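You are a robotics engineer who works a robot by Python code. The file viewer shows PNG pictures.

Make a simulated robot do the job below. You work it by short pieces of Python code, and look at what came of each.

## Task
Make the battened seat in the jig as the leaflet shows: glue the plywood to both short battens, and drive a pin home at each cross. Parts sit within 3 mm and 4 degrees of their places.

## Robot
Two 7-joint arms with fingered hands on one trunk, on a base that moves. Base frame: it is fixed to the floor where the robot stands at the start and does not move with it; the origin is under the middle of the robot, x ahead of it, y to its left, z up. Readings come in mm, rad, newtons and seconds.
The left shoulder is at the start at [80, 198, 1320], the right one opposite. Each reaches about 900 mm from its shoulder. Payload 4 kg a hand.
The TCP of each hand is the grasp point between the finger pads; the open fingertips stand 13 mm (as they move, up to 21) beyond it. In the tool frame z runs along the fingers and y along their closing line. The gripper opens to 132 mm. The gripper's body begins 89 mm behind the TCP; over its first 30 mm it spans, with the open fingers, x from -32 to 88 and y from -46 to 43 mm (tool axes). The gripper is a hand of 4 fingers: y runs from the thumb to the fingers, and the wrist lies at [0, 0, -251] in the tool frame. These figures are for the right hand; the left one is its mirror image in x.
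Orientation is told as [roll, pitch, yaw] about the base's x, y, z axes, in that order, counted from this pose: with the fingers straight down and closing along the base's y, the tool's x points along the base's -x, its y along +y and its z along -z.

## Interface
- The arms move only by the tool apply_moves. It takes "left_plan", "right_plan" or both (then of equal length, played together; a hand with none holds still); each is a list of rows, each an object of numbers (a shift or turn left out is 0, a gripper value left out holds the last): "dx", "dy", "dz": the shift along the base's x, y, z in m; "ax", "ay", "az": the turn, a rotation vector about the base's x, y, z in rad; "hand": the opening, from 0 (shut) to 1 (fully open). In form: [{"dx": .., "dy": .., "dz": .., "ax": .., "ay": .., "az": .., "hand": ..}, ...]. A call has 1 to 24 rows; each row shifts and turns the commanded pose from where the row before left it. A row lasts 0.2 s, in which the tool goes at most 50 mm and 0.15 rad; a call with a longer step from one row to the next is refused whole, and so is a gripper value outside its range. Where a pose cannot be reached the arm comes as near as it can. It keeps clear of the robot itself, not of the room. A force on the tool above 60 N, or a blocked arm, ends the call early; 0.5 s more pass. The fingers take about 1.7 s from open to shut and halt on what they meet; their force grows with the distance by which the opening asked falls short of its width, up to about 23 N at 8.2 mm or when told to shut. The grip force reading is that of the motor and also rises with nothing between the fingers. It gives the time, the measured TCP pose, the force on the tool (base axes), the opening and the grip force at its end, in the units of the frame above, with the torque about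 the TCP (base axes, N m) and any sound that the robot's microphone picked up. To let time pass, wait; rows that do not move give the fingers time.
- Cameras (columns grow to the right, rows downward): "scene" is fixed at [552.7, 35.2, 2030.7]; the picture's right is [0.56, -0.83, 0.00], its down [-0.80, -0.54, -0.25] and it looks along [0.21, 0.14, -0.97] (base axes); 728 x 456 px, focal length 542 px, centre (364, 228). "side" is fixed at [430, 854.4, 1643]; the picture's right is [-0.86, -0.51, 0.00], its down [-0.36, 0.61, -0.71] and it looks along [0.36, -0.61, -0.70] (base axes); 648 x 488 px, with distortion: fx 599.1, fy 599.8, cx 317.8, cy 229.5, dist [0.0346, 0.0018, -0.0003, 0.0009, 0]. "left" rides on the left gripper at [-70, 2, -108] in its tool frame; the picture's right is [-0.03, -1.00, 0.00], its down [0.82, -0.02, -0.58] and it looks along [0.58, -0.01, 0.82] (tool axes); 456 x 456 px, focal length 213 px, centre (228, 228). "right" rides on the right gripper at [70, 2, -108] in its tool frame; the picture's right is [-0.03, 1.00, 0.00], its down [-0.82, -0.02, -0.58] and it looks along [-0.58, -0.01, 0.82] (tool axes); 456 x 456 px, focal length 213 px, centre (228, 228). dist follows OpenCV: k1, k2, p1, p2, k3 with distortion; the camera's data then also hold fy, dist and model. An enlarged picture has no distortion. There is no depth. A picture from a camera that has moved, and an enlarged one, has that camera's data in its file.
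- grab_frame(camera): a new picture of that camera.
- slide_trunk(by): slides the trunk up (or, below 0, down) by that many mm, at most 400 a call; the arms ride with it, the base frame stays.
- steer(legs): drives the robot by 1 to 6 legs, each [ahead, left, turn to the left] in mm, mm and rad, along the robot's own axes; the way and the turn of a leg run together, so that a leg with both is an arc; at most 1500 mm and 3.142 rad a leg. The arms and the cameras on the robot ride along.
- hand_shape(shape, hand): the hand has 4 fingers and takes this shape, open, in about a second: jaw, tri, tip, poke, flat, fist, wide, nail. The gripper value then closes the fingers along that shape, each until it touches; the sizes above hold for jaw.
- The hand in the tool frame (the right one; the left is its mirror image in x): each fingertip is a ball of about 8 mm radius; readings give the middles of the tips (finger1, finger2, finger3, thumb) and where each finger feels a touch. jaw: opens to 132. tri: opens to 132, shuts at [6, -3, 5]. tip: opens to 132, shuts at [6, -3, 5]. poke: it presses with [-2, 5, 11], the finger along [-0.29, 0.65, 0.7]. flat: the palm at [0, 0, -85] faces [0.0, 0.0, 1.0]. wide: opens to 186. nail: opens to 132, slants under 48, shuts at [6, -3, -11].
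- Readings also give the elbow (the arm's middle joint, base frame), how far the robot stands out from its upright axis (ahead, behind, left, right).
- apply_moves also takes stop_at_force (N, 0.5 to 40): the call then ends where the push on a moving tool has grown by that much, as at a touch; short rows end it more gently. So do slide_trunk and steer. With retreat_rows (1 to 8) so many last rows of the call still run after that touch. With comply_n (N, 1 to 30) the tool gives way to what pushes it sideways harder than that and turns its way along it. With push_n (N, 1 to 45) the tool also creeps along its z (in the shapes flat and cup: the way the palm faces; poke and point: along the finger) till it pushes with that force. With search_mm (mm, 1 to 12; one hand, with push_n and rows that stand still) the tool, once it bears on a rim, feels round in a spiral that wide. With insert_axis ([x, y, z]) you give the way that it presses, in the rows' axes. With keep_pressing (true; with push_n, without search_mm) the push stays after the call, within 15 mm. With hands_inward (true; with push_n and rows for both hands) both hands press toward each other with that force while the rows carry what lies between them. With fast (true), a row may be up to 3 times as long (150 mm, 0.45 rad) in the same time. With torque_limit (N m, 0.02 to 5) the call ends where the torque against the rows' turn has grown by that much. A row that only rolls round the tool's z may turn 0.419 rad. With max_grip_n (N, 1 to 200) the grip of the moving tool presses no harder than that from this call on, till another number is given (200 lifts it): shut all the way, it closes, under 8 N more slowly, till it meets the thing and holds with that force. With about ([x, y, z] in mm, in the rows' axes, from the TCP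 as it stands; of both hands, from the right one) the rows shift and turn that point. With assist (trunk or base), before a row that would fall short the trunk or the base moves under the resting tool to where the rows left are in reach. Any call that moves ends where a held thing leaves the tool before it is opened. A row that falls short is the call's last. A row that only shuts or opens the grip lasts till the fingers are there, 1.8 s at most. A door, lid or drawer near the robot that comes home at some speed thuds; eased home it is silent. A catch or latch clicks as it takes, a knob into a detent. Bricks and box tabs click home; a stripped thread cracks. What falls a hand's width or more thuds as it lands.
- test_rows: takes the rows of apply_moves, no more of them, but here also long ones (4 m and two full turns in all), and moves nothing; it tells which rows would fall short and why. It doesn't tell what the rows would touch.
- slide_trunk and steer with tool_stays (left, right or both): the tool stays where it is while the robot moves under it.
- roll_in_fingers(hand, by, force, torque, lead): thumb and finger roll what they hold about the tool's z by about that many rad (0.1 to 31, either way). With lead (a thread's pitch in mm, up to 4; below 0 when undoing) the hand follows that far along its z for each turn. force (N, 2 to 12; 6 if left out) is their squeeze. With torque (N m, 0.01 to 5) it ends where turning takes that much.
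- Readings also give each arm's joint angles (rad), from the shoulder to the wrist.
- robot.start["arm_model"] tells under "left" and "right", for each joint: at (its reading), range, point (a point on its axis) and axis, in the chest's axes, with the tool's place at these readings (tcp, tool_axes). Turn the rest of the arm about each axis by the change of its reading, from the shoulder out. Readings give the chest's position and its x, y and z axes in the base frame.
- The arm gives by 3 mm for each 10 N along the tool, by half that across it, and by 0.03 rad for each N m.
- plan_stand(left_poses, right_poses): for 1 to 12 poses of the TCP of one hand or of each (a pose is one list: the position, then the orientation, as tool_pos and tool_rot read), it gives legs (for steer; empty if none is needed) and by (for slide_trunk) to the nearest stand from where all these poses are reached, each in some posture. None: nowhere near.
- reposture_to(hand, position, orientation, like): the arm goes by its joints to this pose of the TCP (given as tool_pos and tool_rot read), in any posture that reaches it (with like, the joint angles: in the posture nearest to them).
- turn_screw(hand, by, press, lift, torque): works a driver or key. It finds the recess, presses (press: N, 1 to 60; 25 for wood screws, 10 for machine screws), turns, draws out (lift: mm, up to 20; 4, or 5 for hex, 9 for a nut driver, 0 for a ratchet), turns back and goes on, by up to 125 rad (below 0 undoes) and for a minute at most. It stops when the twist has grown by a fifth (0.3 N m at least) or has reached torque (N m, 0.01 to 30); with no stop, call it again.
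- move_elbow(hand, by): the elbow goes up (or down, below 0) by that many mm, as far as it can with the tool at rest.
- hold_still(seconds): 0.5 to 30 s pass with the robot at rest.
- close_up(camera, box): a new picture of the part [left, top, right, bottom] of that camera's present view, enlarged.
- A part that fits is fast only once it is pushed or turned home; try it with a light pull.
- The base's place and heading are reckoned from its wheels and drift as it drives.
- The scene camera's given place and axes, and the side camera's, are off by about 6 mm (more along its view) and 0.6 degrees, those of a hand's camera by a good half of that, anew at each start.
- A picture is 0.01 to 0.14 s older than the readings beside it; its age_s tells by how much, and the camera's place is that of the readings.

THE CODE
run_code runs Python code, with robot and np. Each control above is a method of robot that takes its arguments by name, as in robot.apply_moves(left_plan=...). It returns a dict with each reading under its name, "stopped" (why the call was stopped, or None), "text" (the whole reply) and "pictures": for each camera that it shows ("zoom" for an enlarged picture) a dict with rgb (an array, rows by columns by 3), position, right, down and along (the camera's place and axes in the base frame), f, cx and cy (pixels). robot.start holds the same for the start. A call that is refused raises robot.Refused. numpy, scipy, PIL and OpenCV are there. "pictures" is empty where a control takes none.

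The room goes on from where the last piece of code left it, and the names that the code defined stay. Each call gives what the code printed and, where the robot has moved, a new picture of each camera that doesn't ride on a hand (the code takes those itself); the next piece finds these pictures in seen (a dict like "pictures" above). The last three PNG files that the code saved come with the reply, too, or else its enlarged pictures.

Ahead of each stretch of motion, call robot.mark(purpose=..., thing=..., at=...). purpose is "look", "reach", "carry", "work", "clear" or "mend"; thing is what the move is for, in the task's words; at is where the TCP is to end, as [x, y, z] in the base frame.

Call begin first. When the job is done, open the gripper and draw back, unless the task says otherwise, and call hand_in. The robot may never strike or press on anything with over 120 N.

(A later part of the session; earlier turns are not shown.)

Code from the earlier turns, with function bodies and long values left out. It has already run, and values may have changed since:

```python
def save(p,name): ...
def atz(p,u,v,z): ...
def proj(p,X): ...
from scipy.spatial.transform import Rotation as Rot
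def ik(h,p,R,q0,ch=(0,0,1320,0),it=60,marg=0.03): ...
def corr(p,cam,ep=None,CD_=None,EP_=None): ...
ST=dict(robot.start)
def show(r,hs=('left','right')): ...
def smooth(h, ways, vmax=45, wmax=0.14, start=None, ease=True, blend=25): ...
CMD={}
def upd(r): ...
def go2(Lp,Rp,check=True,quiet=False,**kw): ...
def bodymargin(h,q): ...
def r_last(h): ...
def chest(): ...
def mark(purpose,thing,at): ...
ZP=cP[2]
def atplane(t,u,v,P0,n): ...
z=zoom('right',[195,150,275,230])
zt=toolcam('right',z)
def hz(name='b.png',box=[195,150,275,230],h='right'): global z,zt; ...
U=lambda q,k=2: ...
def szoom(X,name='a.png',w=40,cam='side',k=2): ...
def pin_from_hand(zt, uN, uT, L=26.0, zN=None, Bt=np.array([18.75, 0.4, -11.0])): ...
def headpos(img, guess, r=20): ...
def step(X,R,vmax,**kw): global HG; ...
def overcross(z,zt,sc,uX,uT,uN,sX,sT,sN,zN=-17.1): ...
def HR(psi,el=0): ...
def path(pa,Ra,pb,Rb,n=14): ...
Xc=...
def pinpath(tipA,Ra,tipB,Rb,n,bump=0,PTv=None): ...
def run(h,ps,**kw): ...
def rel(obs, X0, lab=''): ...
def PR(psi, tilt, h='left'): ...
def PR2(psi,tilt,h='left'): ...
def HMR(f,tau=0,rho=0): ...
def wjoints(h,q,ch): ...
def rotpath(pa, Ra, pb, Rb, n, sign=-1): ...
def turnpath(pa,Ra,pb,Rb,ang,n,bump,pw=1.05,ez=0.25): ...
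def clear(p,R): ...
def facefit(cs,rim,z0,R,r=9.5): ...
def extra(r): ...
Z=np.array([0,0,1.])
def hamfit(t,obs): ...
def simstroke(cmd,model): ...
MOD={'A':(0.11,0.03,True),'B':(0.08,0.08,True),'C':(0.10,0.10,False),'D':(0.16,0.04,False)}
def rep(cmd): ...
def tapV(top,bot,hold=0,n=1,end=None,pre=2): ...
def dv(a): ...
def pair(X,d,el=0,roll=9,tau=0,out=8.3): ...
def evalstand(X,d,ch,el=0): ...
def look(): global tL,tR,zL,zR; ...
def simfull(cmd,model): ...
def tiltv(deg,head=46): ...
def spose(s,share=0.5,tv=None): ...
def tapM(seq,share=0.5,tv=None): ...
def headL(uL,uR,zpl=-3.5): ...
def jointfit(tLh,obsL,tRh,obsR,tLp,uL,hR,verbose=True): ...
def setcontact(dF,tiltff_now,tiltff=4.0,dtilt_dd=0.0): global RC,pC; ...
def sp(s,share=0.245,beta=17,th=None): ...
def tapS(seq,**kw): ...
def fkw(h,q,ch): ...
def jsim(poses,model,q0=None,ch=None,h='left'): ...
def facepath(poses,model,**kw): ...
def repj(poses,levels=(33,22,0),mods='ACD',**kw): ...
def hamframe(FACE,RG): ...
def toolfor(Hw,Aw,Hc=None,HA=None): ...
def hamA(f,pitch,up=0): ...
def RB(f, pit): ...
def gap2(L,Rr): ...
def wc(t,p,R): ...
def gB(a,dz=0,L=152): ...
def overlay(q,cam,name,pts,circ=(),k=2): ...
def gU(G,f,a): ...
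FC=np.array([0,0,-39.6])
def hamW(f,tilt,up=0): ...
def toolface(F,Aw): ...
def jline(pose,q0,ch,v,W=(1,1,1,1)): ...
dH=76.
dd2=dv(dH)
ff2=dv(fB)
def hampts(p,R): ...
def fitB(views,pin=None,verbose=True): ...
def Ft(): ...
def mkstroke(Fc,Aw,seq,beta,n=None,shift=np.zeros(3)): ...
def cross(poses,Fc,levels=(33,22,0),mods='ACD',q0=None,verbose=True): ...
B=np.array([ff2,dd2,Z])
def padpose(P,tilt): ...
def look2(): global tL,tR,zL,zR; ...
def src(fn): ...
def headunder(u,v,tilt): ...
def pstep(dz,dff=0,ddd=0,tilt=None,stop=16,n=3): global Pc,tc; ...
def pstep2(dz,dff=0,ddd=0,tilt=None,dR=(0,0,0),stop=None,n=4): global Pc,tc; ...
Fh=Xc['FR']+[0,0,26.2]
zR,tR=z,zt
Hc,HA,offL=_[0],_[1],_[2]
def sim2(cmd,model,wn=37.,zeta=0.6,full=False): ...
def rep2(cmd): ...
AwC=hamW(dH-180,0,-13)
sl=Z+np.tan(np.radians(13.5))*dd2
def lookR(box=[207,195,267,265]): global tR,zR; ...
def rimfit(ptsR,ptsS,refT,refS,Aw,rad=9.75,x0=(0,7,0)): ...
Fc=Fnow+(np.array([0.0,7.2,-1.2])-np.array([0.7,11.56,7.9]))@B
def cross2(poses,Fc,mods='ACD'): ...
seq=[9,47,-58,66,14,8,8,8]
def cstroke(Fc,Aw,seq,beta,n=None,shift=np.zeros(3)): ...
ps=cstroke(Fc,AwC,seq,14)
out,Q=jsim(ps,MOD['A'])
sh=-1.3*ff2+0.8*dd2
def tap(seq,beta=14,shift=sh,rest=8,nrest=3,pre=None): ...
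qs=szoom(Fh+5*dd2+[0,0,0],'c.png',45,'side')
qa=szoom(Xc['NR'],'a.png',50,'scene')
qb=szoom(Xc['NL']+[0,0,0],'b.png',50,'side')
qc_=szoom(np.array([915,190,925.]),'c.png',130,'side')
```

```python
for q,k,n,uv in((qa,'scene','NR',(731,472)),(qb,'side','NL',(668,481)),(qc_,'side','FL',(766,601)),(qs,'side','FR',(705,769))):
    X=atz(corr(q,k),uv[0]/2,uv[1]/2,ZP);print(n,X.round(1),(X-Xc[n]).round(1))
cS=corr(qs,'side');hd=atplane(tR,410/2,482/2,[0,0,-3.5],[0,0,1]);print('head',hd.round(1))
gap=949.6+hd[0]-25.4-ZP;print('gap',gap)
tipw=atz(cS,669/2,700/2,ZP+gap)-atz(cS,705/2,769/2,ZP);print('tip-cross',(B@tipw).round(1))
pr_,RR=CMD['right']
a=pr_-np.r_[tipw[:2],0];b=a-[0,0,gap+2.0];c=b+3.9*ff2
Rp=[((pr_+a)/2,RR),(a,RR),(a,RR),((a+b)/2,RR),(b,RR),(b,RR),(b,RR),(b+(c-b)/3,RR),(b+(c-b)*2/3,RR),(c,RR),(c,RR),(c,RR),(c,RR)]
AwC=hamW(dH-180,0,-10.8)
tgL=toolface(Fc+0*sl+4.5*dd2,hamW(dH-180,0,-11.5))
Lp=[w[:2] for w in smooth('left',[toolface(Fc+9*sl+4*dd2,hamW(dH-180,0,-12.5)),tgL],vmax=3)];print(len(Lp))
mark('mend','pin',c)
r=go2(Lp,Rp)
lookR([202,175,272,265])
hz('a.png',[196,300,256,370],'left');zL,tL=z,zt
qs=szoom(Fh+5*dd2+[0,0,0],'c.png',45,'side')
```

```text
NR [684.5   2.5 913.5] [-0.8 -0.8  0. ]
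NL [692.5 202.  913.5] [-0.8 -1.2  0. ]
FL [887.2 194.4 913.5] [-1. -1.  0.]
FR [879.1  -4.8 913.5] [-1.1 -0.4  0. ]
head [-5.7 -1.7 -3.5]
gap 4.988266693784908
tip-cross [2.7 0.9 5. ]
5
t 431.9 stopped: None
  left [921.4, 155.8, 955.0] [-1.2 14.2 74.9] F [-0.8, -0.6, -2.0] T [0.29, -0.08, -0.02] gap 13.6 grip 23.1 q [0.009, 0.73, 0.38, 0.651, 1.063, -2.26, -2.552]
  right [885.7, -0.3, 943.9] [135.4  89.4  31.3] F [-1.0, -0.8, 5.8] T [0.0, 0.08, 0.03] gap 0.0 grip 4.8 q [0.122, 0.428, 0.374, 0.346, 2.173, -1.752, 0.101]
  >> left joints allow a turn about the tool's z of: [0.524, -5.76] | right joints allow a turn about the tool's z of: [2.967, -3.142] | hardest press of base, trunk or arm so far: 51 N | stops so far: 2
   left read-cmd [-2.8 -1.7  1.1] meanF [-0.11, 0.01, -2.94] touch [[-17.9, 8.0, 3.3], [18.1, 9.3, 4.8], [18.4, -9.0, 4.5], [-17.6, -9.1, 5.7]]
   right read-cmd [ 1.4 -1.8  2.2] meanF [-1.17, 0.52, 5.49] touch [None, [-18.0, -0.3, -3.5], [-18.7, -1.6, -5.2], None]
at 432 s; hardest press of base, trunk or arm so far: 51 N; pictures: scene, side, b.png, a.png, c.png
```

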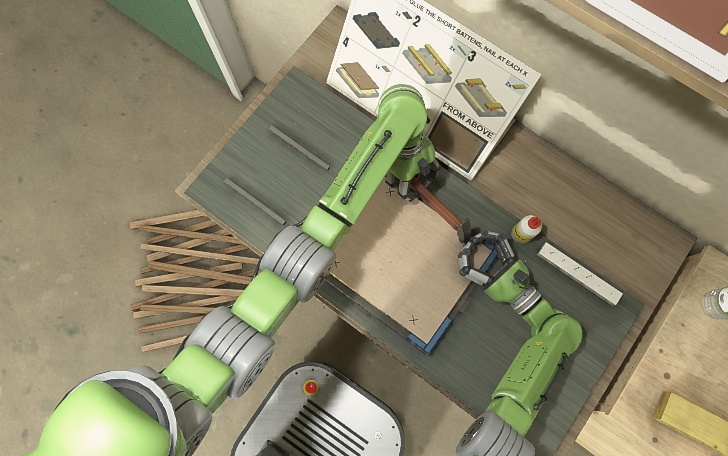

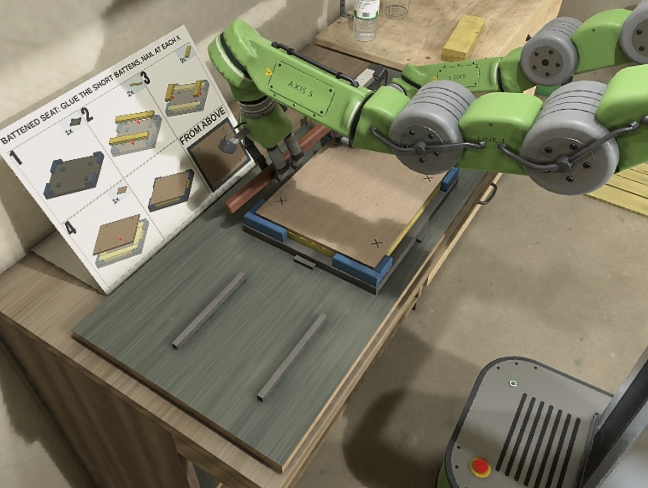

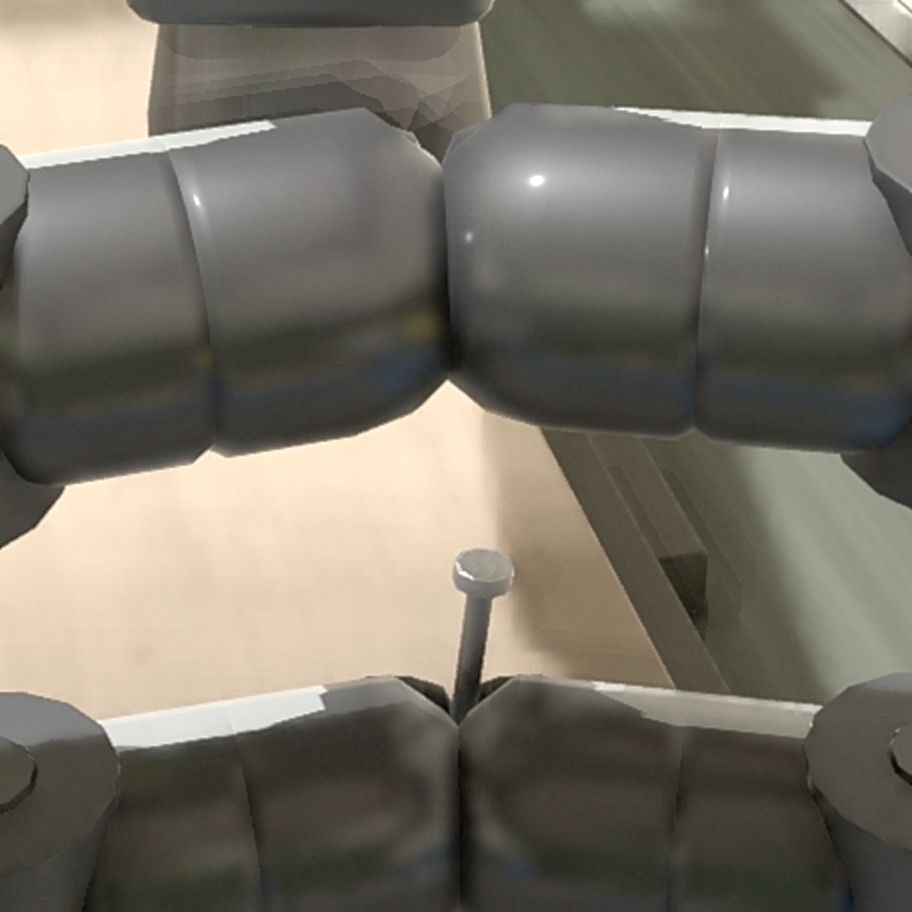

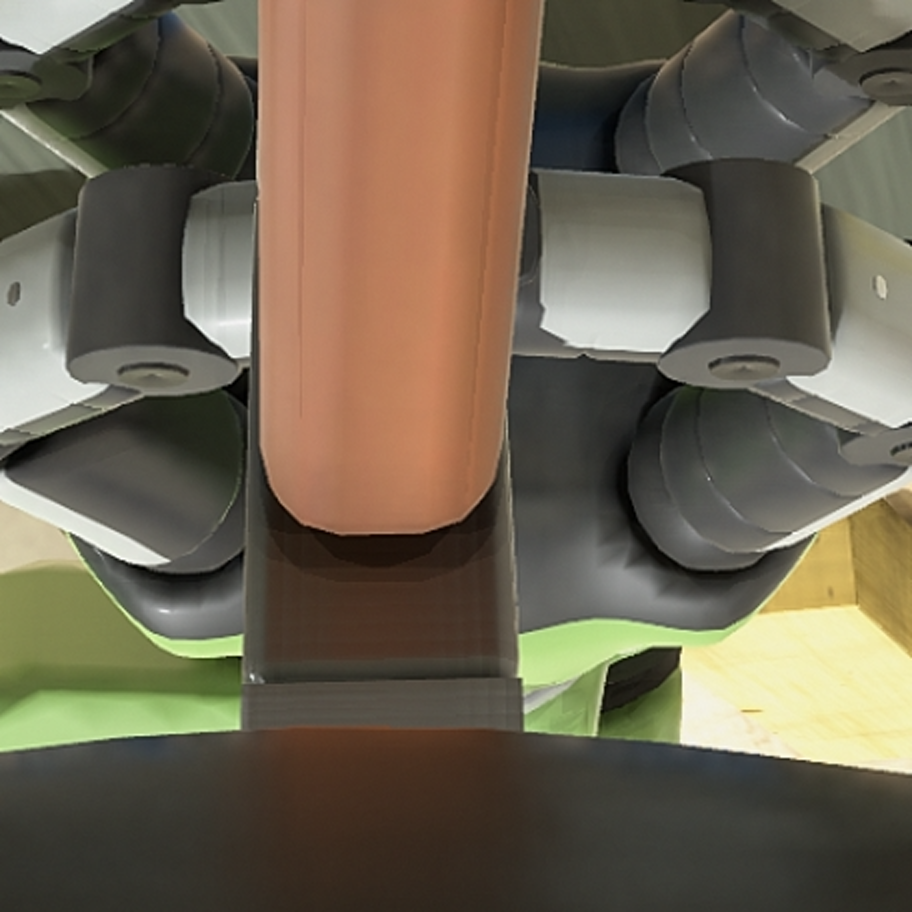

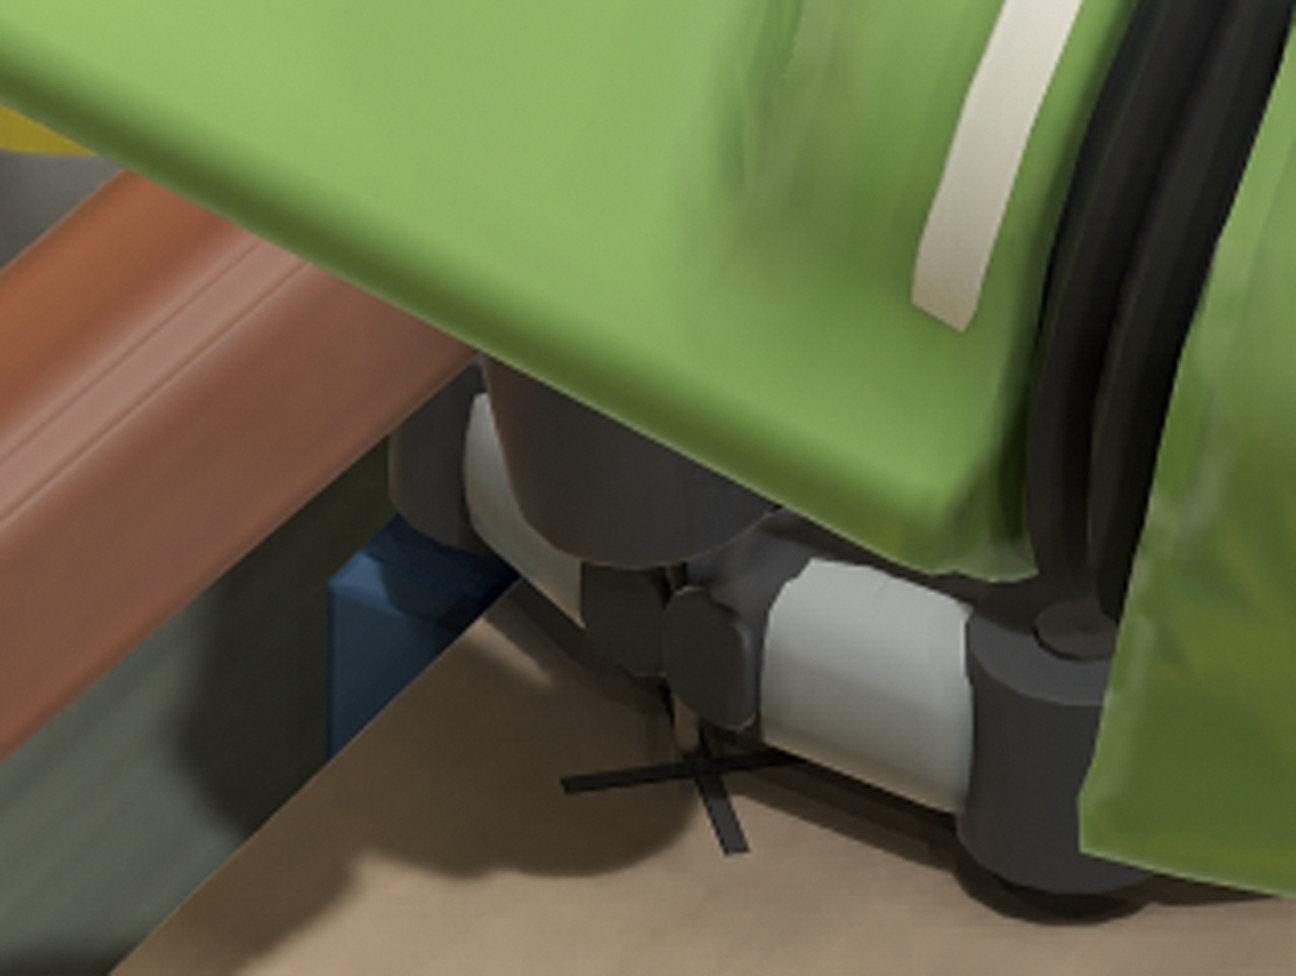

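```python
hd=atplane(tR,484/2,566/2,[0,0,-3.5],[0,0,1]);print('head',hd.round(1))
old=(Hc.copy(),HA.copy())
_=fitB([('left',tL,dict(bhr=(243,683),bhl=(522,679))),('right',tR,dict(sor=(135,22),sol=(490,22)))],pin=(hd+[-26,-3.2,0],qs,(692,762)))
print('face moved in the grip',(_[0]+_[1]@FC-Ft()).round(1))
def jsim3(poses,model,hold=3):
    t1,t2,interp,ws=model;ch=chest();q=np.array(ST['left_joint angles'],float)
    aims=[poses[0]]
    for a,b in zip(poses[:-1],poses[1:]): aims+=[((a[0]+b[0])/2,Rot.from_matrix([a[1],b[1]]).mean().as_matrix()),b]
    Q=[]
    for w in aims:
        q,e1,e2=ik('left',w[0],w[1],q,ch,it=60,marg=.01);Q.append(q)
    w2=np.array([ws,ws,ws,ws*1.4,90,90,120])**2
    dt=0.0005;x=Q[0].copy();y=x.copy();v=0*x;prev=Q[0];out=[]
    for a in Q[1:]+[Q[-1]]*hold:
        for i in range(200):
            u=prev+(a-prev)*(i+1)/200 if interp else a
            x=x+(u-x)*dt/t1;v=(v+dt*w2*(x-y))/(1+dt*w2*t2);y=y+v*dt
            if i%10==9: out.append(fkw('left',y,ch))
        prev=a
    return out
M3={'i.10':(0.05,0.10,True,22),'i.05':(0.10,0.05,True,22),'z.10':(0.10,0.10,False,22),'z.05':(0.15,0.05,False,22),'z.16':(0.04,0.16,False,22)}
def cross3(poses,Fc,mods=None,lv=28):
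    for m in mods or M3:
        out=jsim3(poses,M3[m]);P=np.array([B@(p+R@Ft()-Fc) for p,R in out]);kb=P[:,2].argmin();kt=P[:kb,2].argmax()
        if P[kb,2]>0: print(m,'no hit',P[kb].round(1));continue
        k=kt+np.argmax(P[kt:,2]<=0);kl=kb+np.argmax(P[kb:,2]>=0);kn=kt+np.argmax(P[kt:,2]<=lv)
        print(m,'top',P[kt].round(0),'nails',P[kn,:2].round(1),'hit',P[k,:2].round(1),'v',((P[k]-P[k-1])/5).round(2),'bot',P[kb].round(1),'leave',P[kl,:2].round(1))
Aw13=hamW(dH-180,0,-13)
cross3(cstroke(Fc,Aw13,[9],14)+cstroke(Fc,Aw13,[47,-58,66,16],14,shift=sh)+cstroke(Fc,Aw13,[9],14),Fc)
```

```text
head [-5.   2.  -3.5]
rot [-2.   1.4  0.7] head [145.    2.    1.1] offL [-2.  -1.4 -1. ] offR [ 0.8 -0.6  2.6] res 1.8
face [877.7   7.3 948.1] face-head (ff,dd,z) [-5.7 11.7 34.9] lean ff,dd [ 1.2 15.2]
face moved in the grip [ 1.8  5.  -8.2]
i.10 top [ 0.  8. 31.] nails [1.6 7.7] hit [ 2.7 -0.2] v [-0.02 -0.11 -0.38] bot [ -2.1  -6.3 -21.2] leave [-3.2 -1.4]
i.05 top [ 1.  9. 32.] nails [3.4 8.1] hit [3.1 0.1] v [-0.04 -0.12 -0.42] bot [ -4.8  -8.  -25.1] leave [-4.4 -1.7]
z.10 top [ 0.  7. 28.] nails [0.7 7.5] hit [ 2.3 -0.3] v [-0.02 -0.09 -0.32] bot [ -1.4  -4.4 -14.2] leave [-2.6 -1.6]
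z.05 top [ 1.  8. 30.] nails [2.7 8. ] hit [ 2.6 -0.1] v [-0.04 -0.11 -0.36] bot [ -4.1  -6.2 -18.1] leave [-4. -2.]
z.16 top [ 0.  7. 28.] nails [0.4 7.4] hit [ 2.  -0.1] v [-0.   -0.09 -0.32] bot [ -0.4  -4.1 -13.5] leave [-1.9 -1.2]
at 432 s; hardest press of base, trunk or arm so far: 51 N; pictures: none, as the robot has not moved
```

```python
Hc,HA,offL=_[0],_[1],_[2]
pl,Rl=CMD['left'];Fnow=pl+Rl@Ft()
Fc=Fnow+(np.array([0.0,6.9,26.2-1.3])-np.array([-5.3,11.7,34.9]))@B
AwC=hamW(dH-180,0,-14)
def kn2ps(K,Fc,Aw): return [toolface(Fc+np.array(k)@B,Aw) for k in K]
def feats(poses,Fc,m,lv=27.5):
    out=jsim3(poses,M3[m],hold=1);P=np.array([B@(p+R@Ft()-Fc) for p,R in out]);kb=P[:,2].argmin();kt=P[:kb,2].argmax()
    def at(k0,cond,L):
        k=k0+np.argmax(cond(P[k0:,2]));a=(L-P[k-1,2])/(P[k,2]-P[k-1,2]);return P[k-1]+a*(P[k]-P[k-1])
    return np.array([at(kt,lambda z:z<=lv,lv),at(kt,lambda z:z<=0,0),P[kb],at(kb,lambda z:z>=0,0),at(kb,lambda z:z>=18,18)])
def design(K,Fc,Aw,free,tg,wt,mods=('i.10','i.05'),reg=0.06):
    K=np.array(K,float);F=lambda K:np.mean([feats(kn2ps(K,Fc,Aw),Fc,m) for m in mods],0)
    F0=F(K)
    for ax in (0,1):
        J=[]
        for i in free:
            K2=K.copy();K2[i,ax]+=3;J.append((F(K2)-F0)[:,ax]/3)
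        J=np.array(J).T;w=np.array(wt[ax])
        d=np.linalg.lstsq(np.r_[J*w[:,None],reg*np.eye(len(free))],np.r_[(np.array(tg[ax])-F0[:,ax])*w,np.zeros(len(free))],rcond=None)[0]
        K[free,ax]+=d
    return K
for U_,D_,U2 in((70,-62,80),(80,-68,80),(90,-58,88)): rep2([9,U_,D_,U2,20])
t=np.tan(np.radians(18))
K=[[0,s*t,s] for s in (9,80,-66,78,22,10)]
K=design(K,Fc,AwC,[1,2,3],tg=([0,0,0,0,0],[10.5,0,-2.5,0.5,6]),wt=([.4,1,1,1,.3],[.7,1.5,.4,.4,.4]))
print(K.round(1),np.linalg.norm(np.diff(K,axis=0),axis=1).round())
cross3(kn2ps(K,Fc,AwC),Fc)
print(toolface(Fc,AwC)[0])
```

```text
[9, 70, -62, 80, 20] A top 47 bot -17 v 0.49 | B top 44 bot -13 v 0.42 | C top 41 bot -8 v 0.36 | D top 42 bot -8 v 0.40 |
[9, 80, -68, 80, 20] A top 53 bot -19 v 0.55 | B top 50 bot -15 v 0.47 | C top 47 bot -8 v 0.39 | D top 48 bot -9 v 0.44 |
[9, 90, -58, 88, 20] A top 60 bot -9 v 0.47 | B top 57 bot -5 v 0.35 | C top 52 bot 1 v 0.17 | D top 54 bot -0 v 0.29 |
[[  0.    2.9   9. ]
 [-22.1  27.5  80. ]
 [  7.6  -4.6 -66. ]
 [  1.9  34.3  78. ]
 [  0.    7.1  22. ]
 [  0.    3.2  10. ]] [ 78. 152. 149.  62.  13.]
i.10 top [-11.  18.  53.] nails [-2.8 13.7] hit [2. 7.] v [ 0.04 -0.11 -0.46] bot [  1.7   3.2 -17.2] leave [1.4 8.8]
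i.05 top [-10.  20.  55.] nails [-1.  14.3] hit [1.3 6.7] v [-0.01 -0.15 -0.54] bot [ -1.9   0.7 -22.2] leave [-0.1  8.1]
z.10 top [-9. 16. 47.] nails [-3.3 13.2] hit [0.9 6.1] v [ 0.   -0.06 -0.26] bot [ 1.4  5.3 -8.3] leave [0.9 8.1]
z.05 top [-8. 18. 50.] nails [-1.7 13.7] hit [0.5 5.9] v [-0.05 -0.13 -0.42] bot [ -1.9   2.5 -12.9] leave [-0.8  7. ]
z.16 top [-10.  15.  47.] nails [-4.6 13. ] hit [1.6 5.7] v [ 0.01 -0.07 -0.29] bot [ 1.9  5.2 -7.1] leave [1.6 8.3]
[920.47960898 149.58544848 947.08555871]
at 432 s; hardest press of base, trunk or arm so far: 51 N; pictures: none, as the robot has not moved
```

```python
pr_,RR=CMD['right'];pl,Rl=CMD['left']
a=pr_-1.9*ff2;b=a+[0,0,7]
Rp=[(a,RR),(a,RR),(a,RR),((a+b)/2,RR),(b,RR),(b,RR)]
tgL=toolface(Fc+16*Z+14*dd2,AwC)
mark('mend','pin',b)
r=go2([w[:2] for w in smooth('left',[tgL],vmax=5)],Rp,quiet=True)
before={h:r_last(h)[0] for h in('left','right')}
r=robot.steer(legs=[[65,0,0]],tool_stays='both');upd(r);show(r);print(r['stopped'],r['robot x, y, heading'],r['chest position'])
print({h:(r_last(h)[0]-before[h]).round(1) for h in before},r['right_elbow'],r['left_elbow'],bodymargin('right',np.array(r['right_joint angles'])))
lookR([202,175,272,265])
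hz('a.png',[196,300,256,370],'left');zL,tL=z,zt
qs=szoom(Fh+5*dd2+[0,0,10],'c.png',60,'side')
```

```text
t 435.5 stopped: None
  left [921.1, 164.5, 966.3] [-1.8 12.6 76.5] F [-0.5, -0.7, -3.2] T [0.3, -0.04, 0.01] gap 13.5 grip 23.4 q [0.017, 0.316, 0.77, 0.838, 1.236, -2.517, -2.314]
  right [879.7, 0.4, 950.6] [129.4  89.4  25.3] F [-0.7, 0.2, 0.4] T [0.0, -0.02, 0.02] gap 0.0 grip 4.9 q [0.143, -0.03, 0.7, 0.618, 2.155, -1.768, 0.253]
  >> hardest press of base, trunk or arm so far: 51 N | stops so far: 2
None [327.9, 11.6, 0.008] [330.6, 9.7, 1346.9]
{'left': array([-2.8,  0.8,  0.4]), 'right': array([-2.4, -0.3,  1.1])} [536.9, -203.5, 1070.9] [620.7, 212.3, 1140.3] 110.535889323377
at 435 s; hardest press of base, trunk or arm so far: 51 N; pictures: scene, side, b.png, a.png, c.png
```

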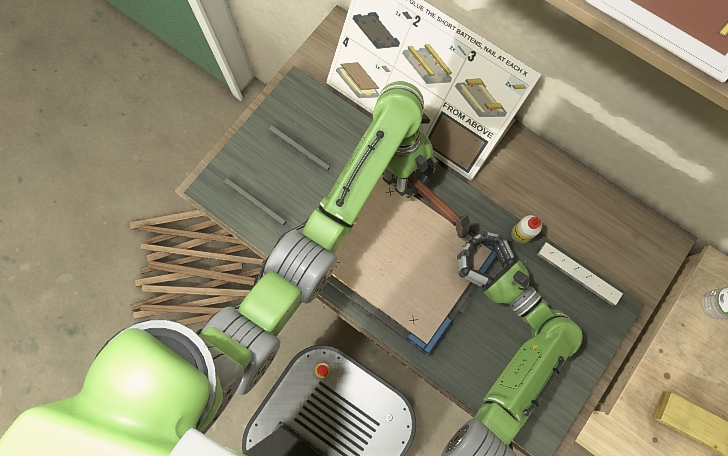

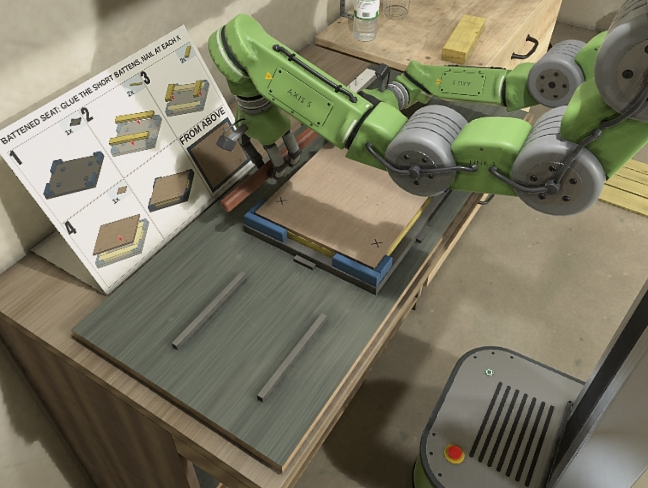

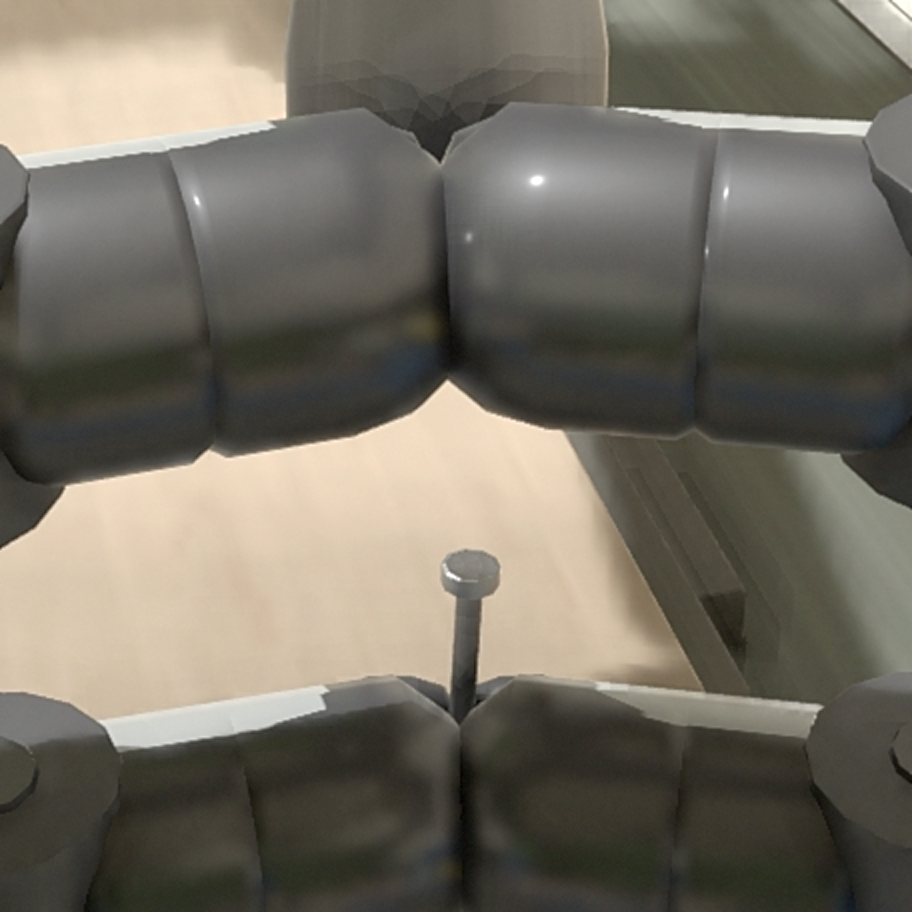

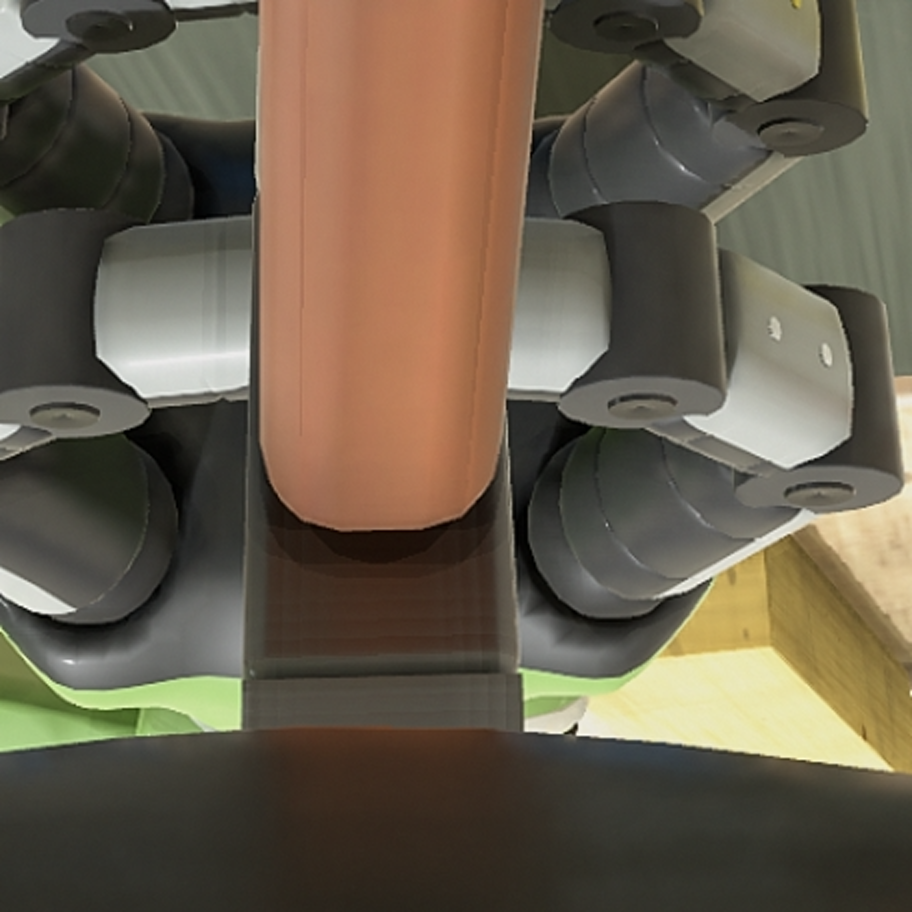

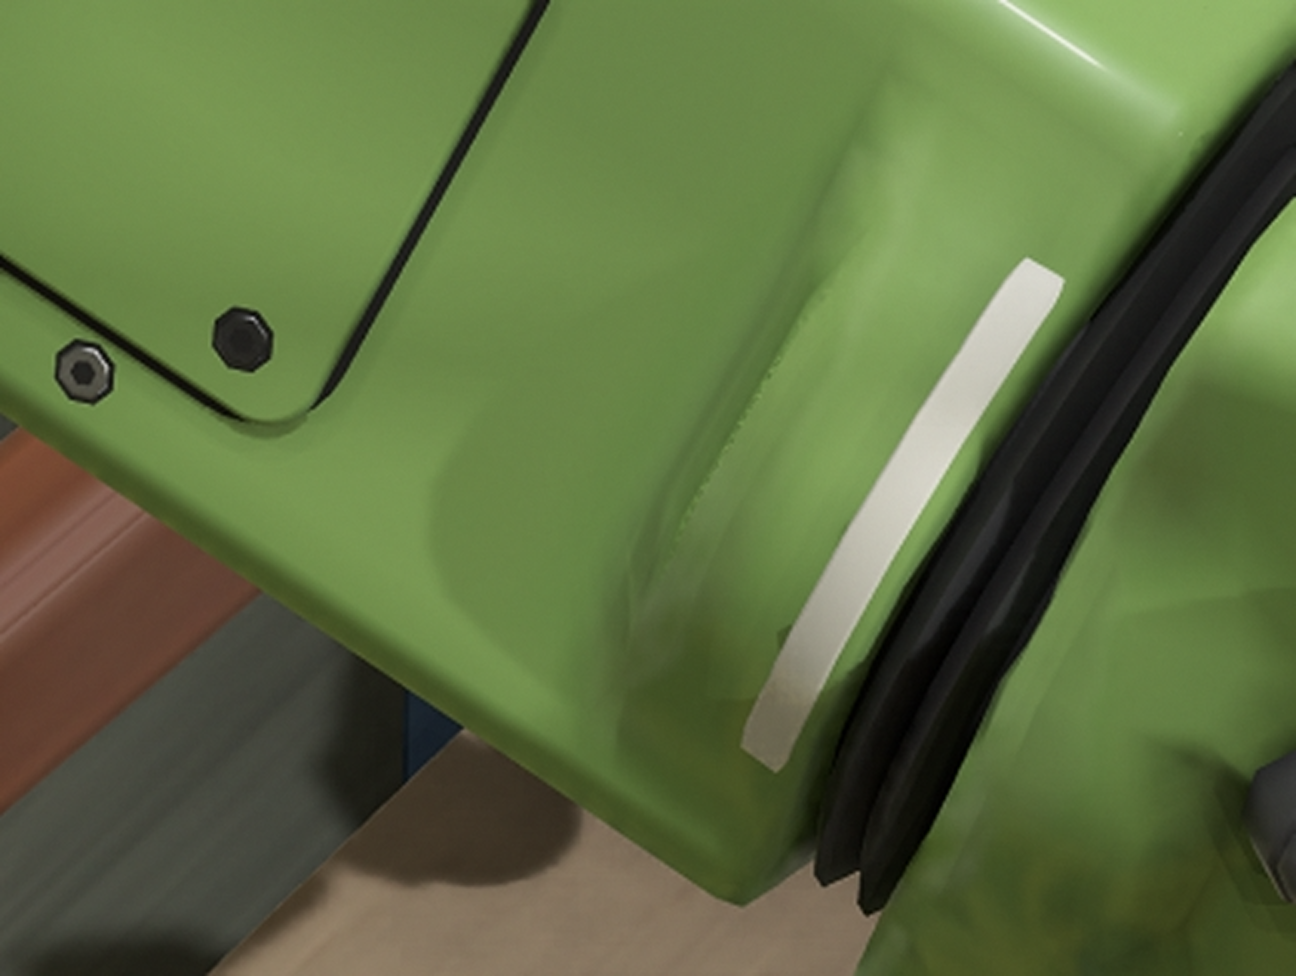

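```python
hz('a.png',[197,215,277,295],'right');t2=zt;save(np.clip((U(z)/255.)**0.6*255*1.2,0,255).astype(np.uint8),'a.png')
hz('b.png',[187,100,287,200],'right');t3=zt
qc=szoom(Fh,'c.png',45,'scene')
```

```text
at 435 s; hardest press of base, trunk or arm so far: 51 N; pictures: a.png, b.png, c.png
```

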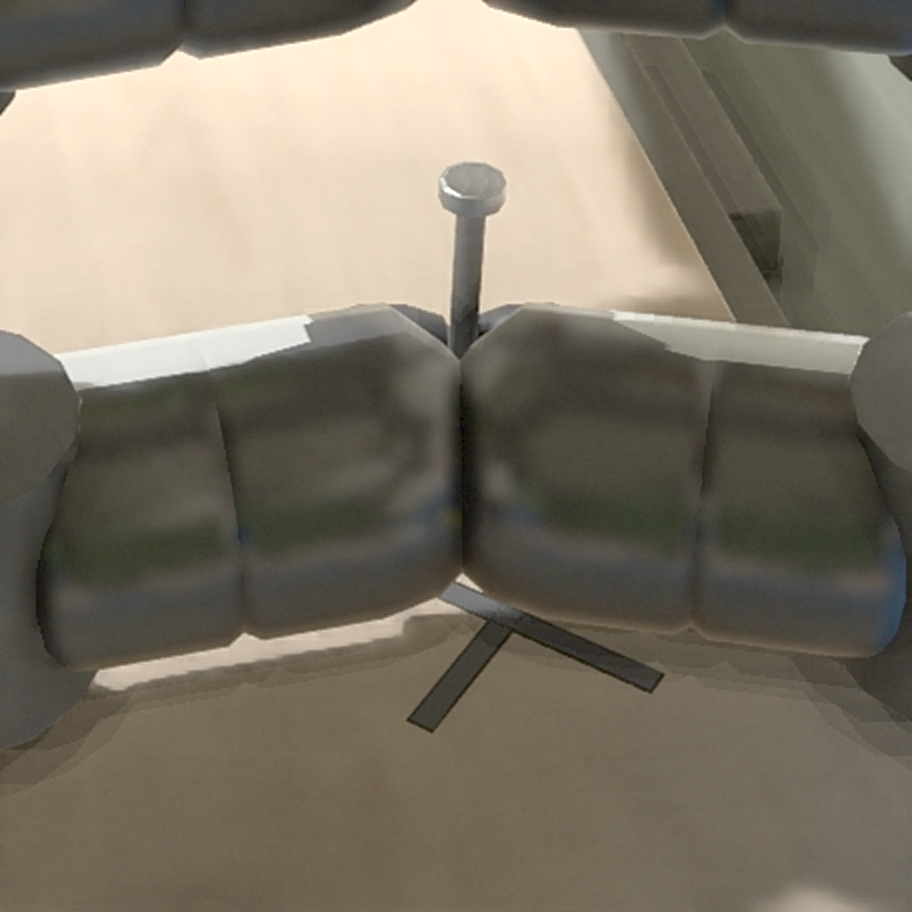

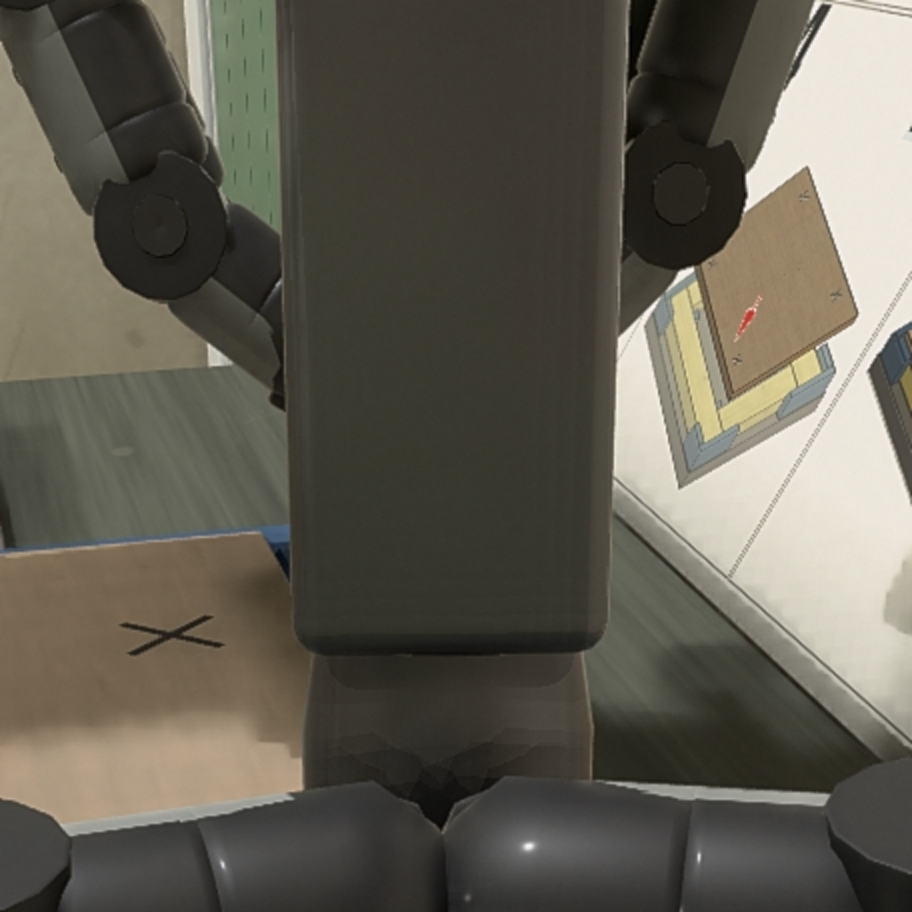

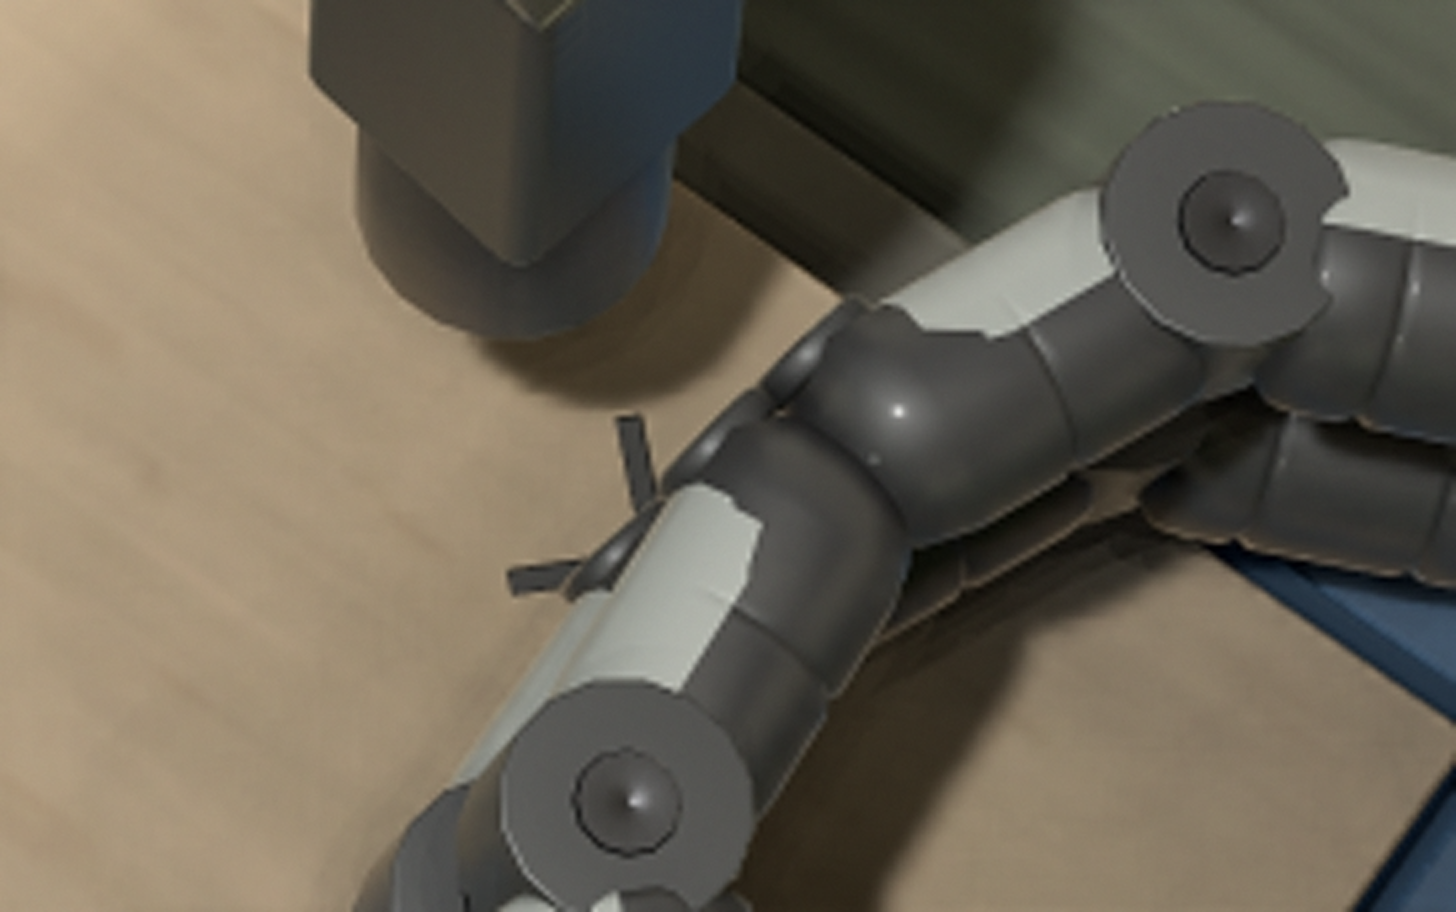

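```python
hd=atplane(t2,472/2,182/2,[0,0,-3.5],[0,0,1]);print('head',hd.round(2))
for xx in (-35.5,-36.5,-37.5):
    c=atplane(t2,511/2,617/2,[xx,0,0],[1,0,0]);print('cross',c.round(1),'arm',np.linalg.norm(c-atplane(t2,657/2,684/2,[xx,0,0],[1,0,0])).round(2),np.linalg.norm(c-atplane(t2,420/2,725/2,[xx,0,0],[1,0,0])).round(2))
for zz in (12,14,16,18,20): 
    a=atplane(t3,295/2,652/2,[0,0,zz],[0,0,1]);b=atplane(t3,606/2,652/2,[0,0,zz],[0,0,1]);print(zz,a.round(1),b.round(1),(b-a)[1].round(1))
cC=corr(qc,'scene');pr_,RR=CMD['right']
# seam of the upper nails' front at their top edge (tool 22.5,0,-1.9) and the face's centre
nl=atz(cC,760/2,392/2,950+22);fc=atz(cC,512/2,200/2,957);print('nails',nl.round(1),'face',fc.round(1),(B@(fc-nl)).round(1), 'cross',atz(cC,660/2,560/2,ZP).round(1))
pl,Rl=CMD['left'];print('face by model',(pl+Rl@Ft()).round(1),(RR.T@(pl+Rl@Ft()-pr_)).round(1),'R cmd',pr_.round(1),r_last('right')[0].round(1))
```

```text
head [-5.05  1.23 -3.5 ]
cross [-35.5   3.3  -5. ] arm 9.64 9.74
cross [-36.5   3.4  -4.1] arm 9.73 9.84
cross [-37.5   3.4  -3.1] arm 9.83 9.93
12 [25.8 -8.8 12. ] [25.1 10.5 12. ] 19.3
14 [25. -9. 14.] [24.4 10.7 14. ] 19.7
16 [24.3 -9.1 16. ] [23.6 10.9 16. ] 20.0
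18 [23.6 -9.2 18. ] [22.9 11.2 18. ] 20.3
20 [22.8 -9.3 20. ] [22.1 11.4 20. ] 20.7
nails [875.   -2.7 972. ] face [881.5  16.5 957. ] [  1.6  20.2 -15. ] cross [879.5  -5.3 913.5]
face by model [887.1  16.4 955.1] [ 6.4  2.8 18.9] R cmd [879.8  -1.2 948.7] [877.   -2.8 950.6]
at 435 s; hardest press of base, trunk or arm so far: 51 N; pictures: none, as the robot has not moved
```

```python
pl,Rl=CMD['left'];pr_,RR=CMD['right']
Fc=pl+Rl@Ft()+np.array([2.4,-15.2,-15.1])@B
a=pr_+3.6*ff2-0.4*dd2;b=a-[0,0,5.5];c=b-[0,0,1.8]-1.2*ff2
Rp=[((pr_+a)/2,RR),(a,RR),(a,RR),((a+b)/2,RR),(b,RR),(b,RR),(c,RR),(c,RR),(c,RR),(c,RR),(c,RR)]
t=np.tan(np.radians(17))
tgL=toolface(Fc+np.array([0,9*t+0.8,9])@B,AwC)
Lp=[w[:2] for w in smooth('left',[tgL],vmax=2.2)];print(len(Lp))
mark('carry','pin',c)
r=go2(Lp,Rp)
lookR([202,175,272,265])
hz('a.png',[187,100,287,200],'right');t3=zt
qc=szoom(Fh+[0,0,15],'c.png',30,'scene')
K=[[0,s*t,s] for s in (9,80,-66,78,22,10)]
cross3(kn2ps(K,Fc,AwC),Fc)
```

```text
8
t 438.3 stopped: None
  left [920.4, 152.4, 957.2] [-1.7 12.7 76.5] F [-0.1, 0.0, -2.6] T [0.3, -0.08, -0.03] gap 13.2 grip 23.0 q [-0.005, 0.321, 0.744, 0.845, 1.208, -2.484, -2.323]
  right [882.3, -0.1, 944.6] [130.4  89.3  26.3] F [0.4, 0.8, 4.9] T [0.0, 0.0, -0.02] gap 0.0 grip 5.1 q [0.145, 0.005, 0.667, 0.592, 2.161, -1.772, 0.229]
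  >> left joints allow a turn about the tool's z of: [0.873, -5.585] | right joints allow a turn about the tool's z of: [2.967, -3.316] | hardest press of base, trunk or arm so far: 51 N | stops so far: 2
   left read-cmd [-5.9 -2.   0.2] meanF [-0.08, -0.16, -2.86] touch [[-17.9, 8.1, 2.9], [19.5, 7.5, 5.7], [18.6, -8.3, 4.9], [-18.1, -10.0, 5.7]]
   right read-cmd [-2.4 -1.1  3.2] meanF [0.45, 0.48, 4.14] touch [None, [-18.5, 0.4, -4.6], [-18.2, 0.3, -5.0], None]
i.10 top [ 3. 16. 53.] nails [6.2 7.6] hit [ 5.1 -1.7] v [-0.07 -0.16 -0.48] bot [ -1.3  -8.3 -19.1] leave [-3.4 -3. ]
i.05 top [ 5. 17. 56.] nails [8.  7.1] hit [ 4.7 -1.9] v [-0.12 -0.2  -0.58] bot [ -6.1 -11.1 -25.9] leave [-5.3 -2.9]
z.10 top [ 3. 14. 47.] nails [5.6 7.2] hit [ 3.3 -2.3] v [-0.08 -0.1  -0.3 ] bot [ -0.3  -5.2 -10. ] leave [-2.3 -3. ]
z.05 top [ 5. 15. 51.] nails [7.  7.5] hit [ 3.8 -1.9] v [-0.13 -0.17 -0.47] bot [ -4.1  -7.8 -16.5] leave [-4.4 -2.8]
z.16 top [ 2. 14. 47.] nails [4.4 7.3] hit [ 4.2 -1.8] v [-0.06 -0.12 -0.35] bot [ 1.1 -4.6 -8.4] leave [-1.1 -2.3]
at 438 s; hardest press of base, trunk or arm so far: 51 N; pictures: scene, side, b.png, a.png, c.png
```

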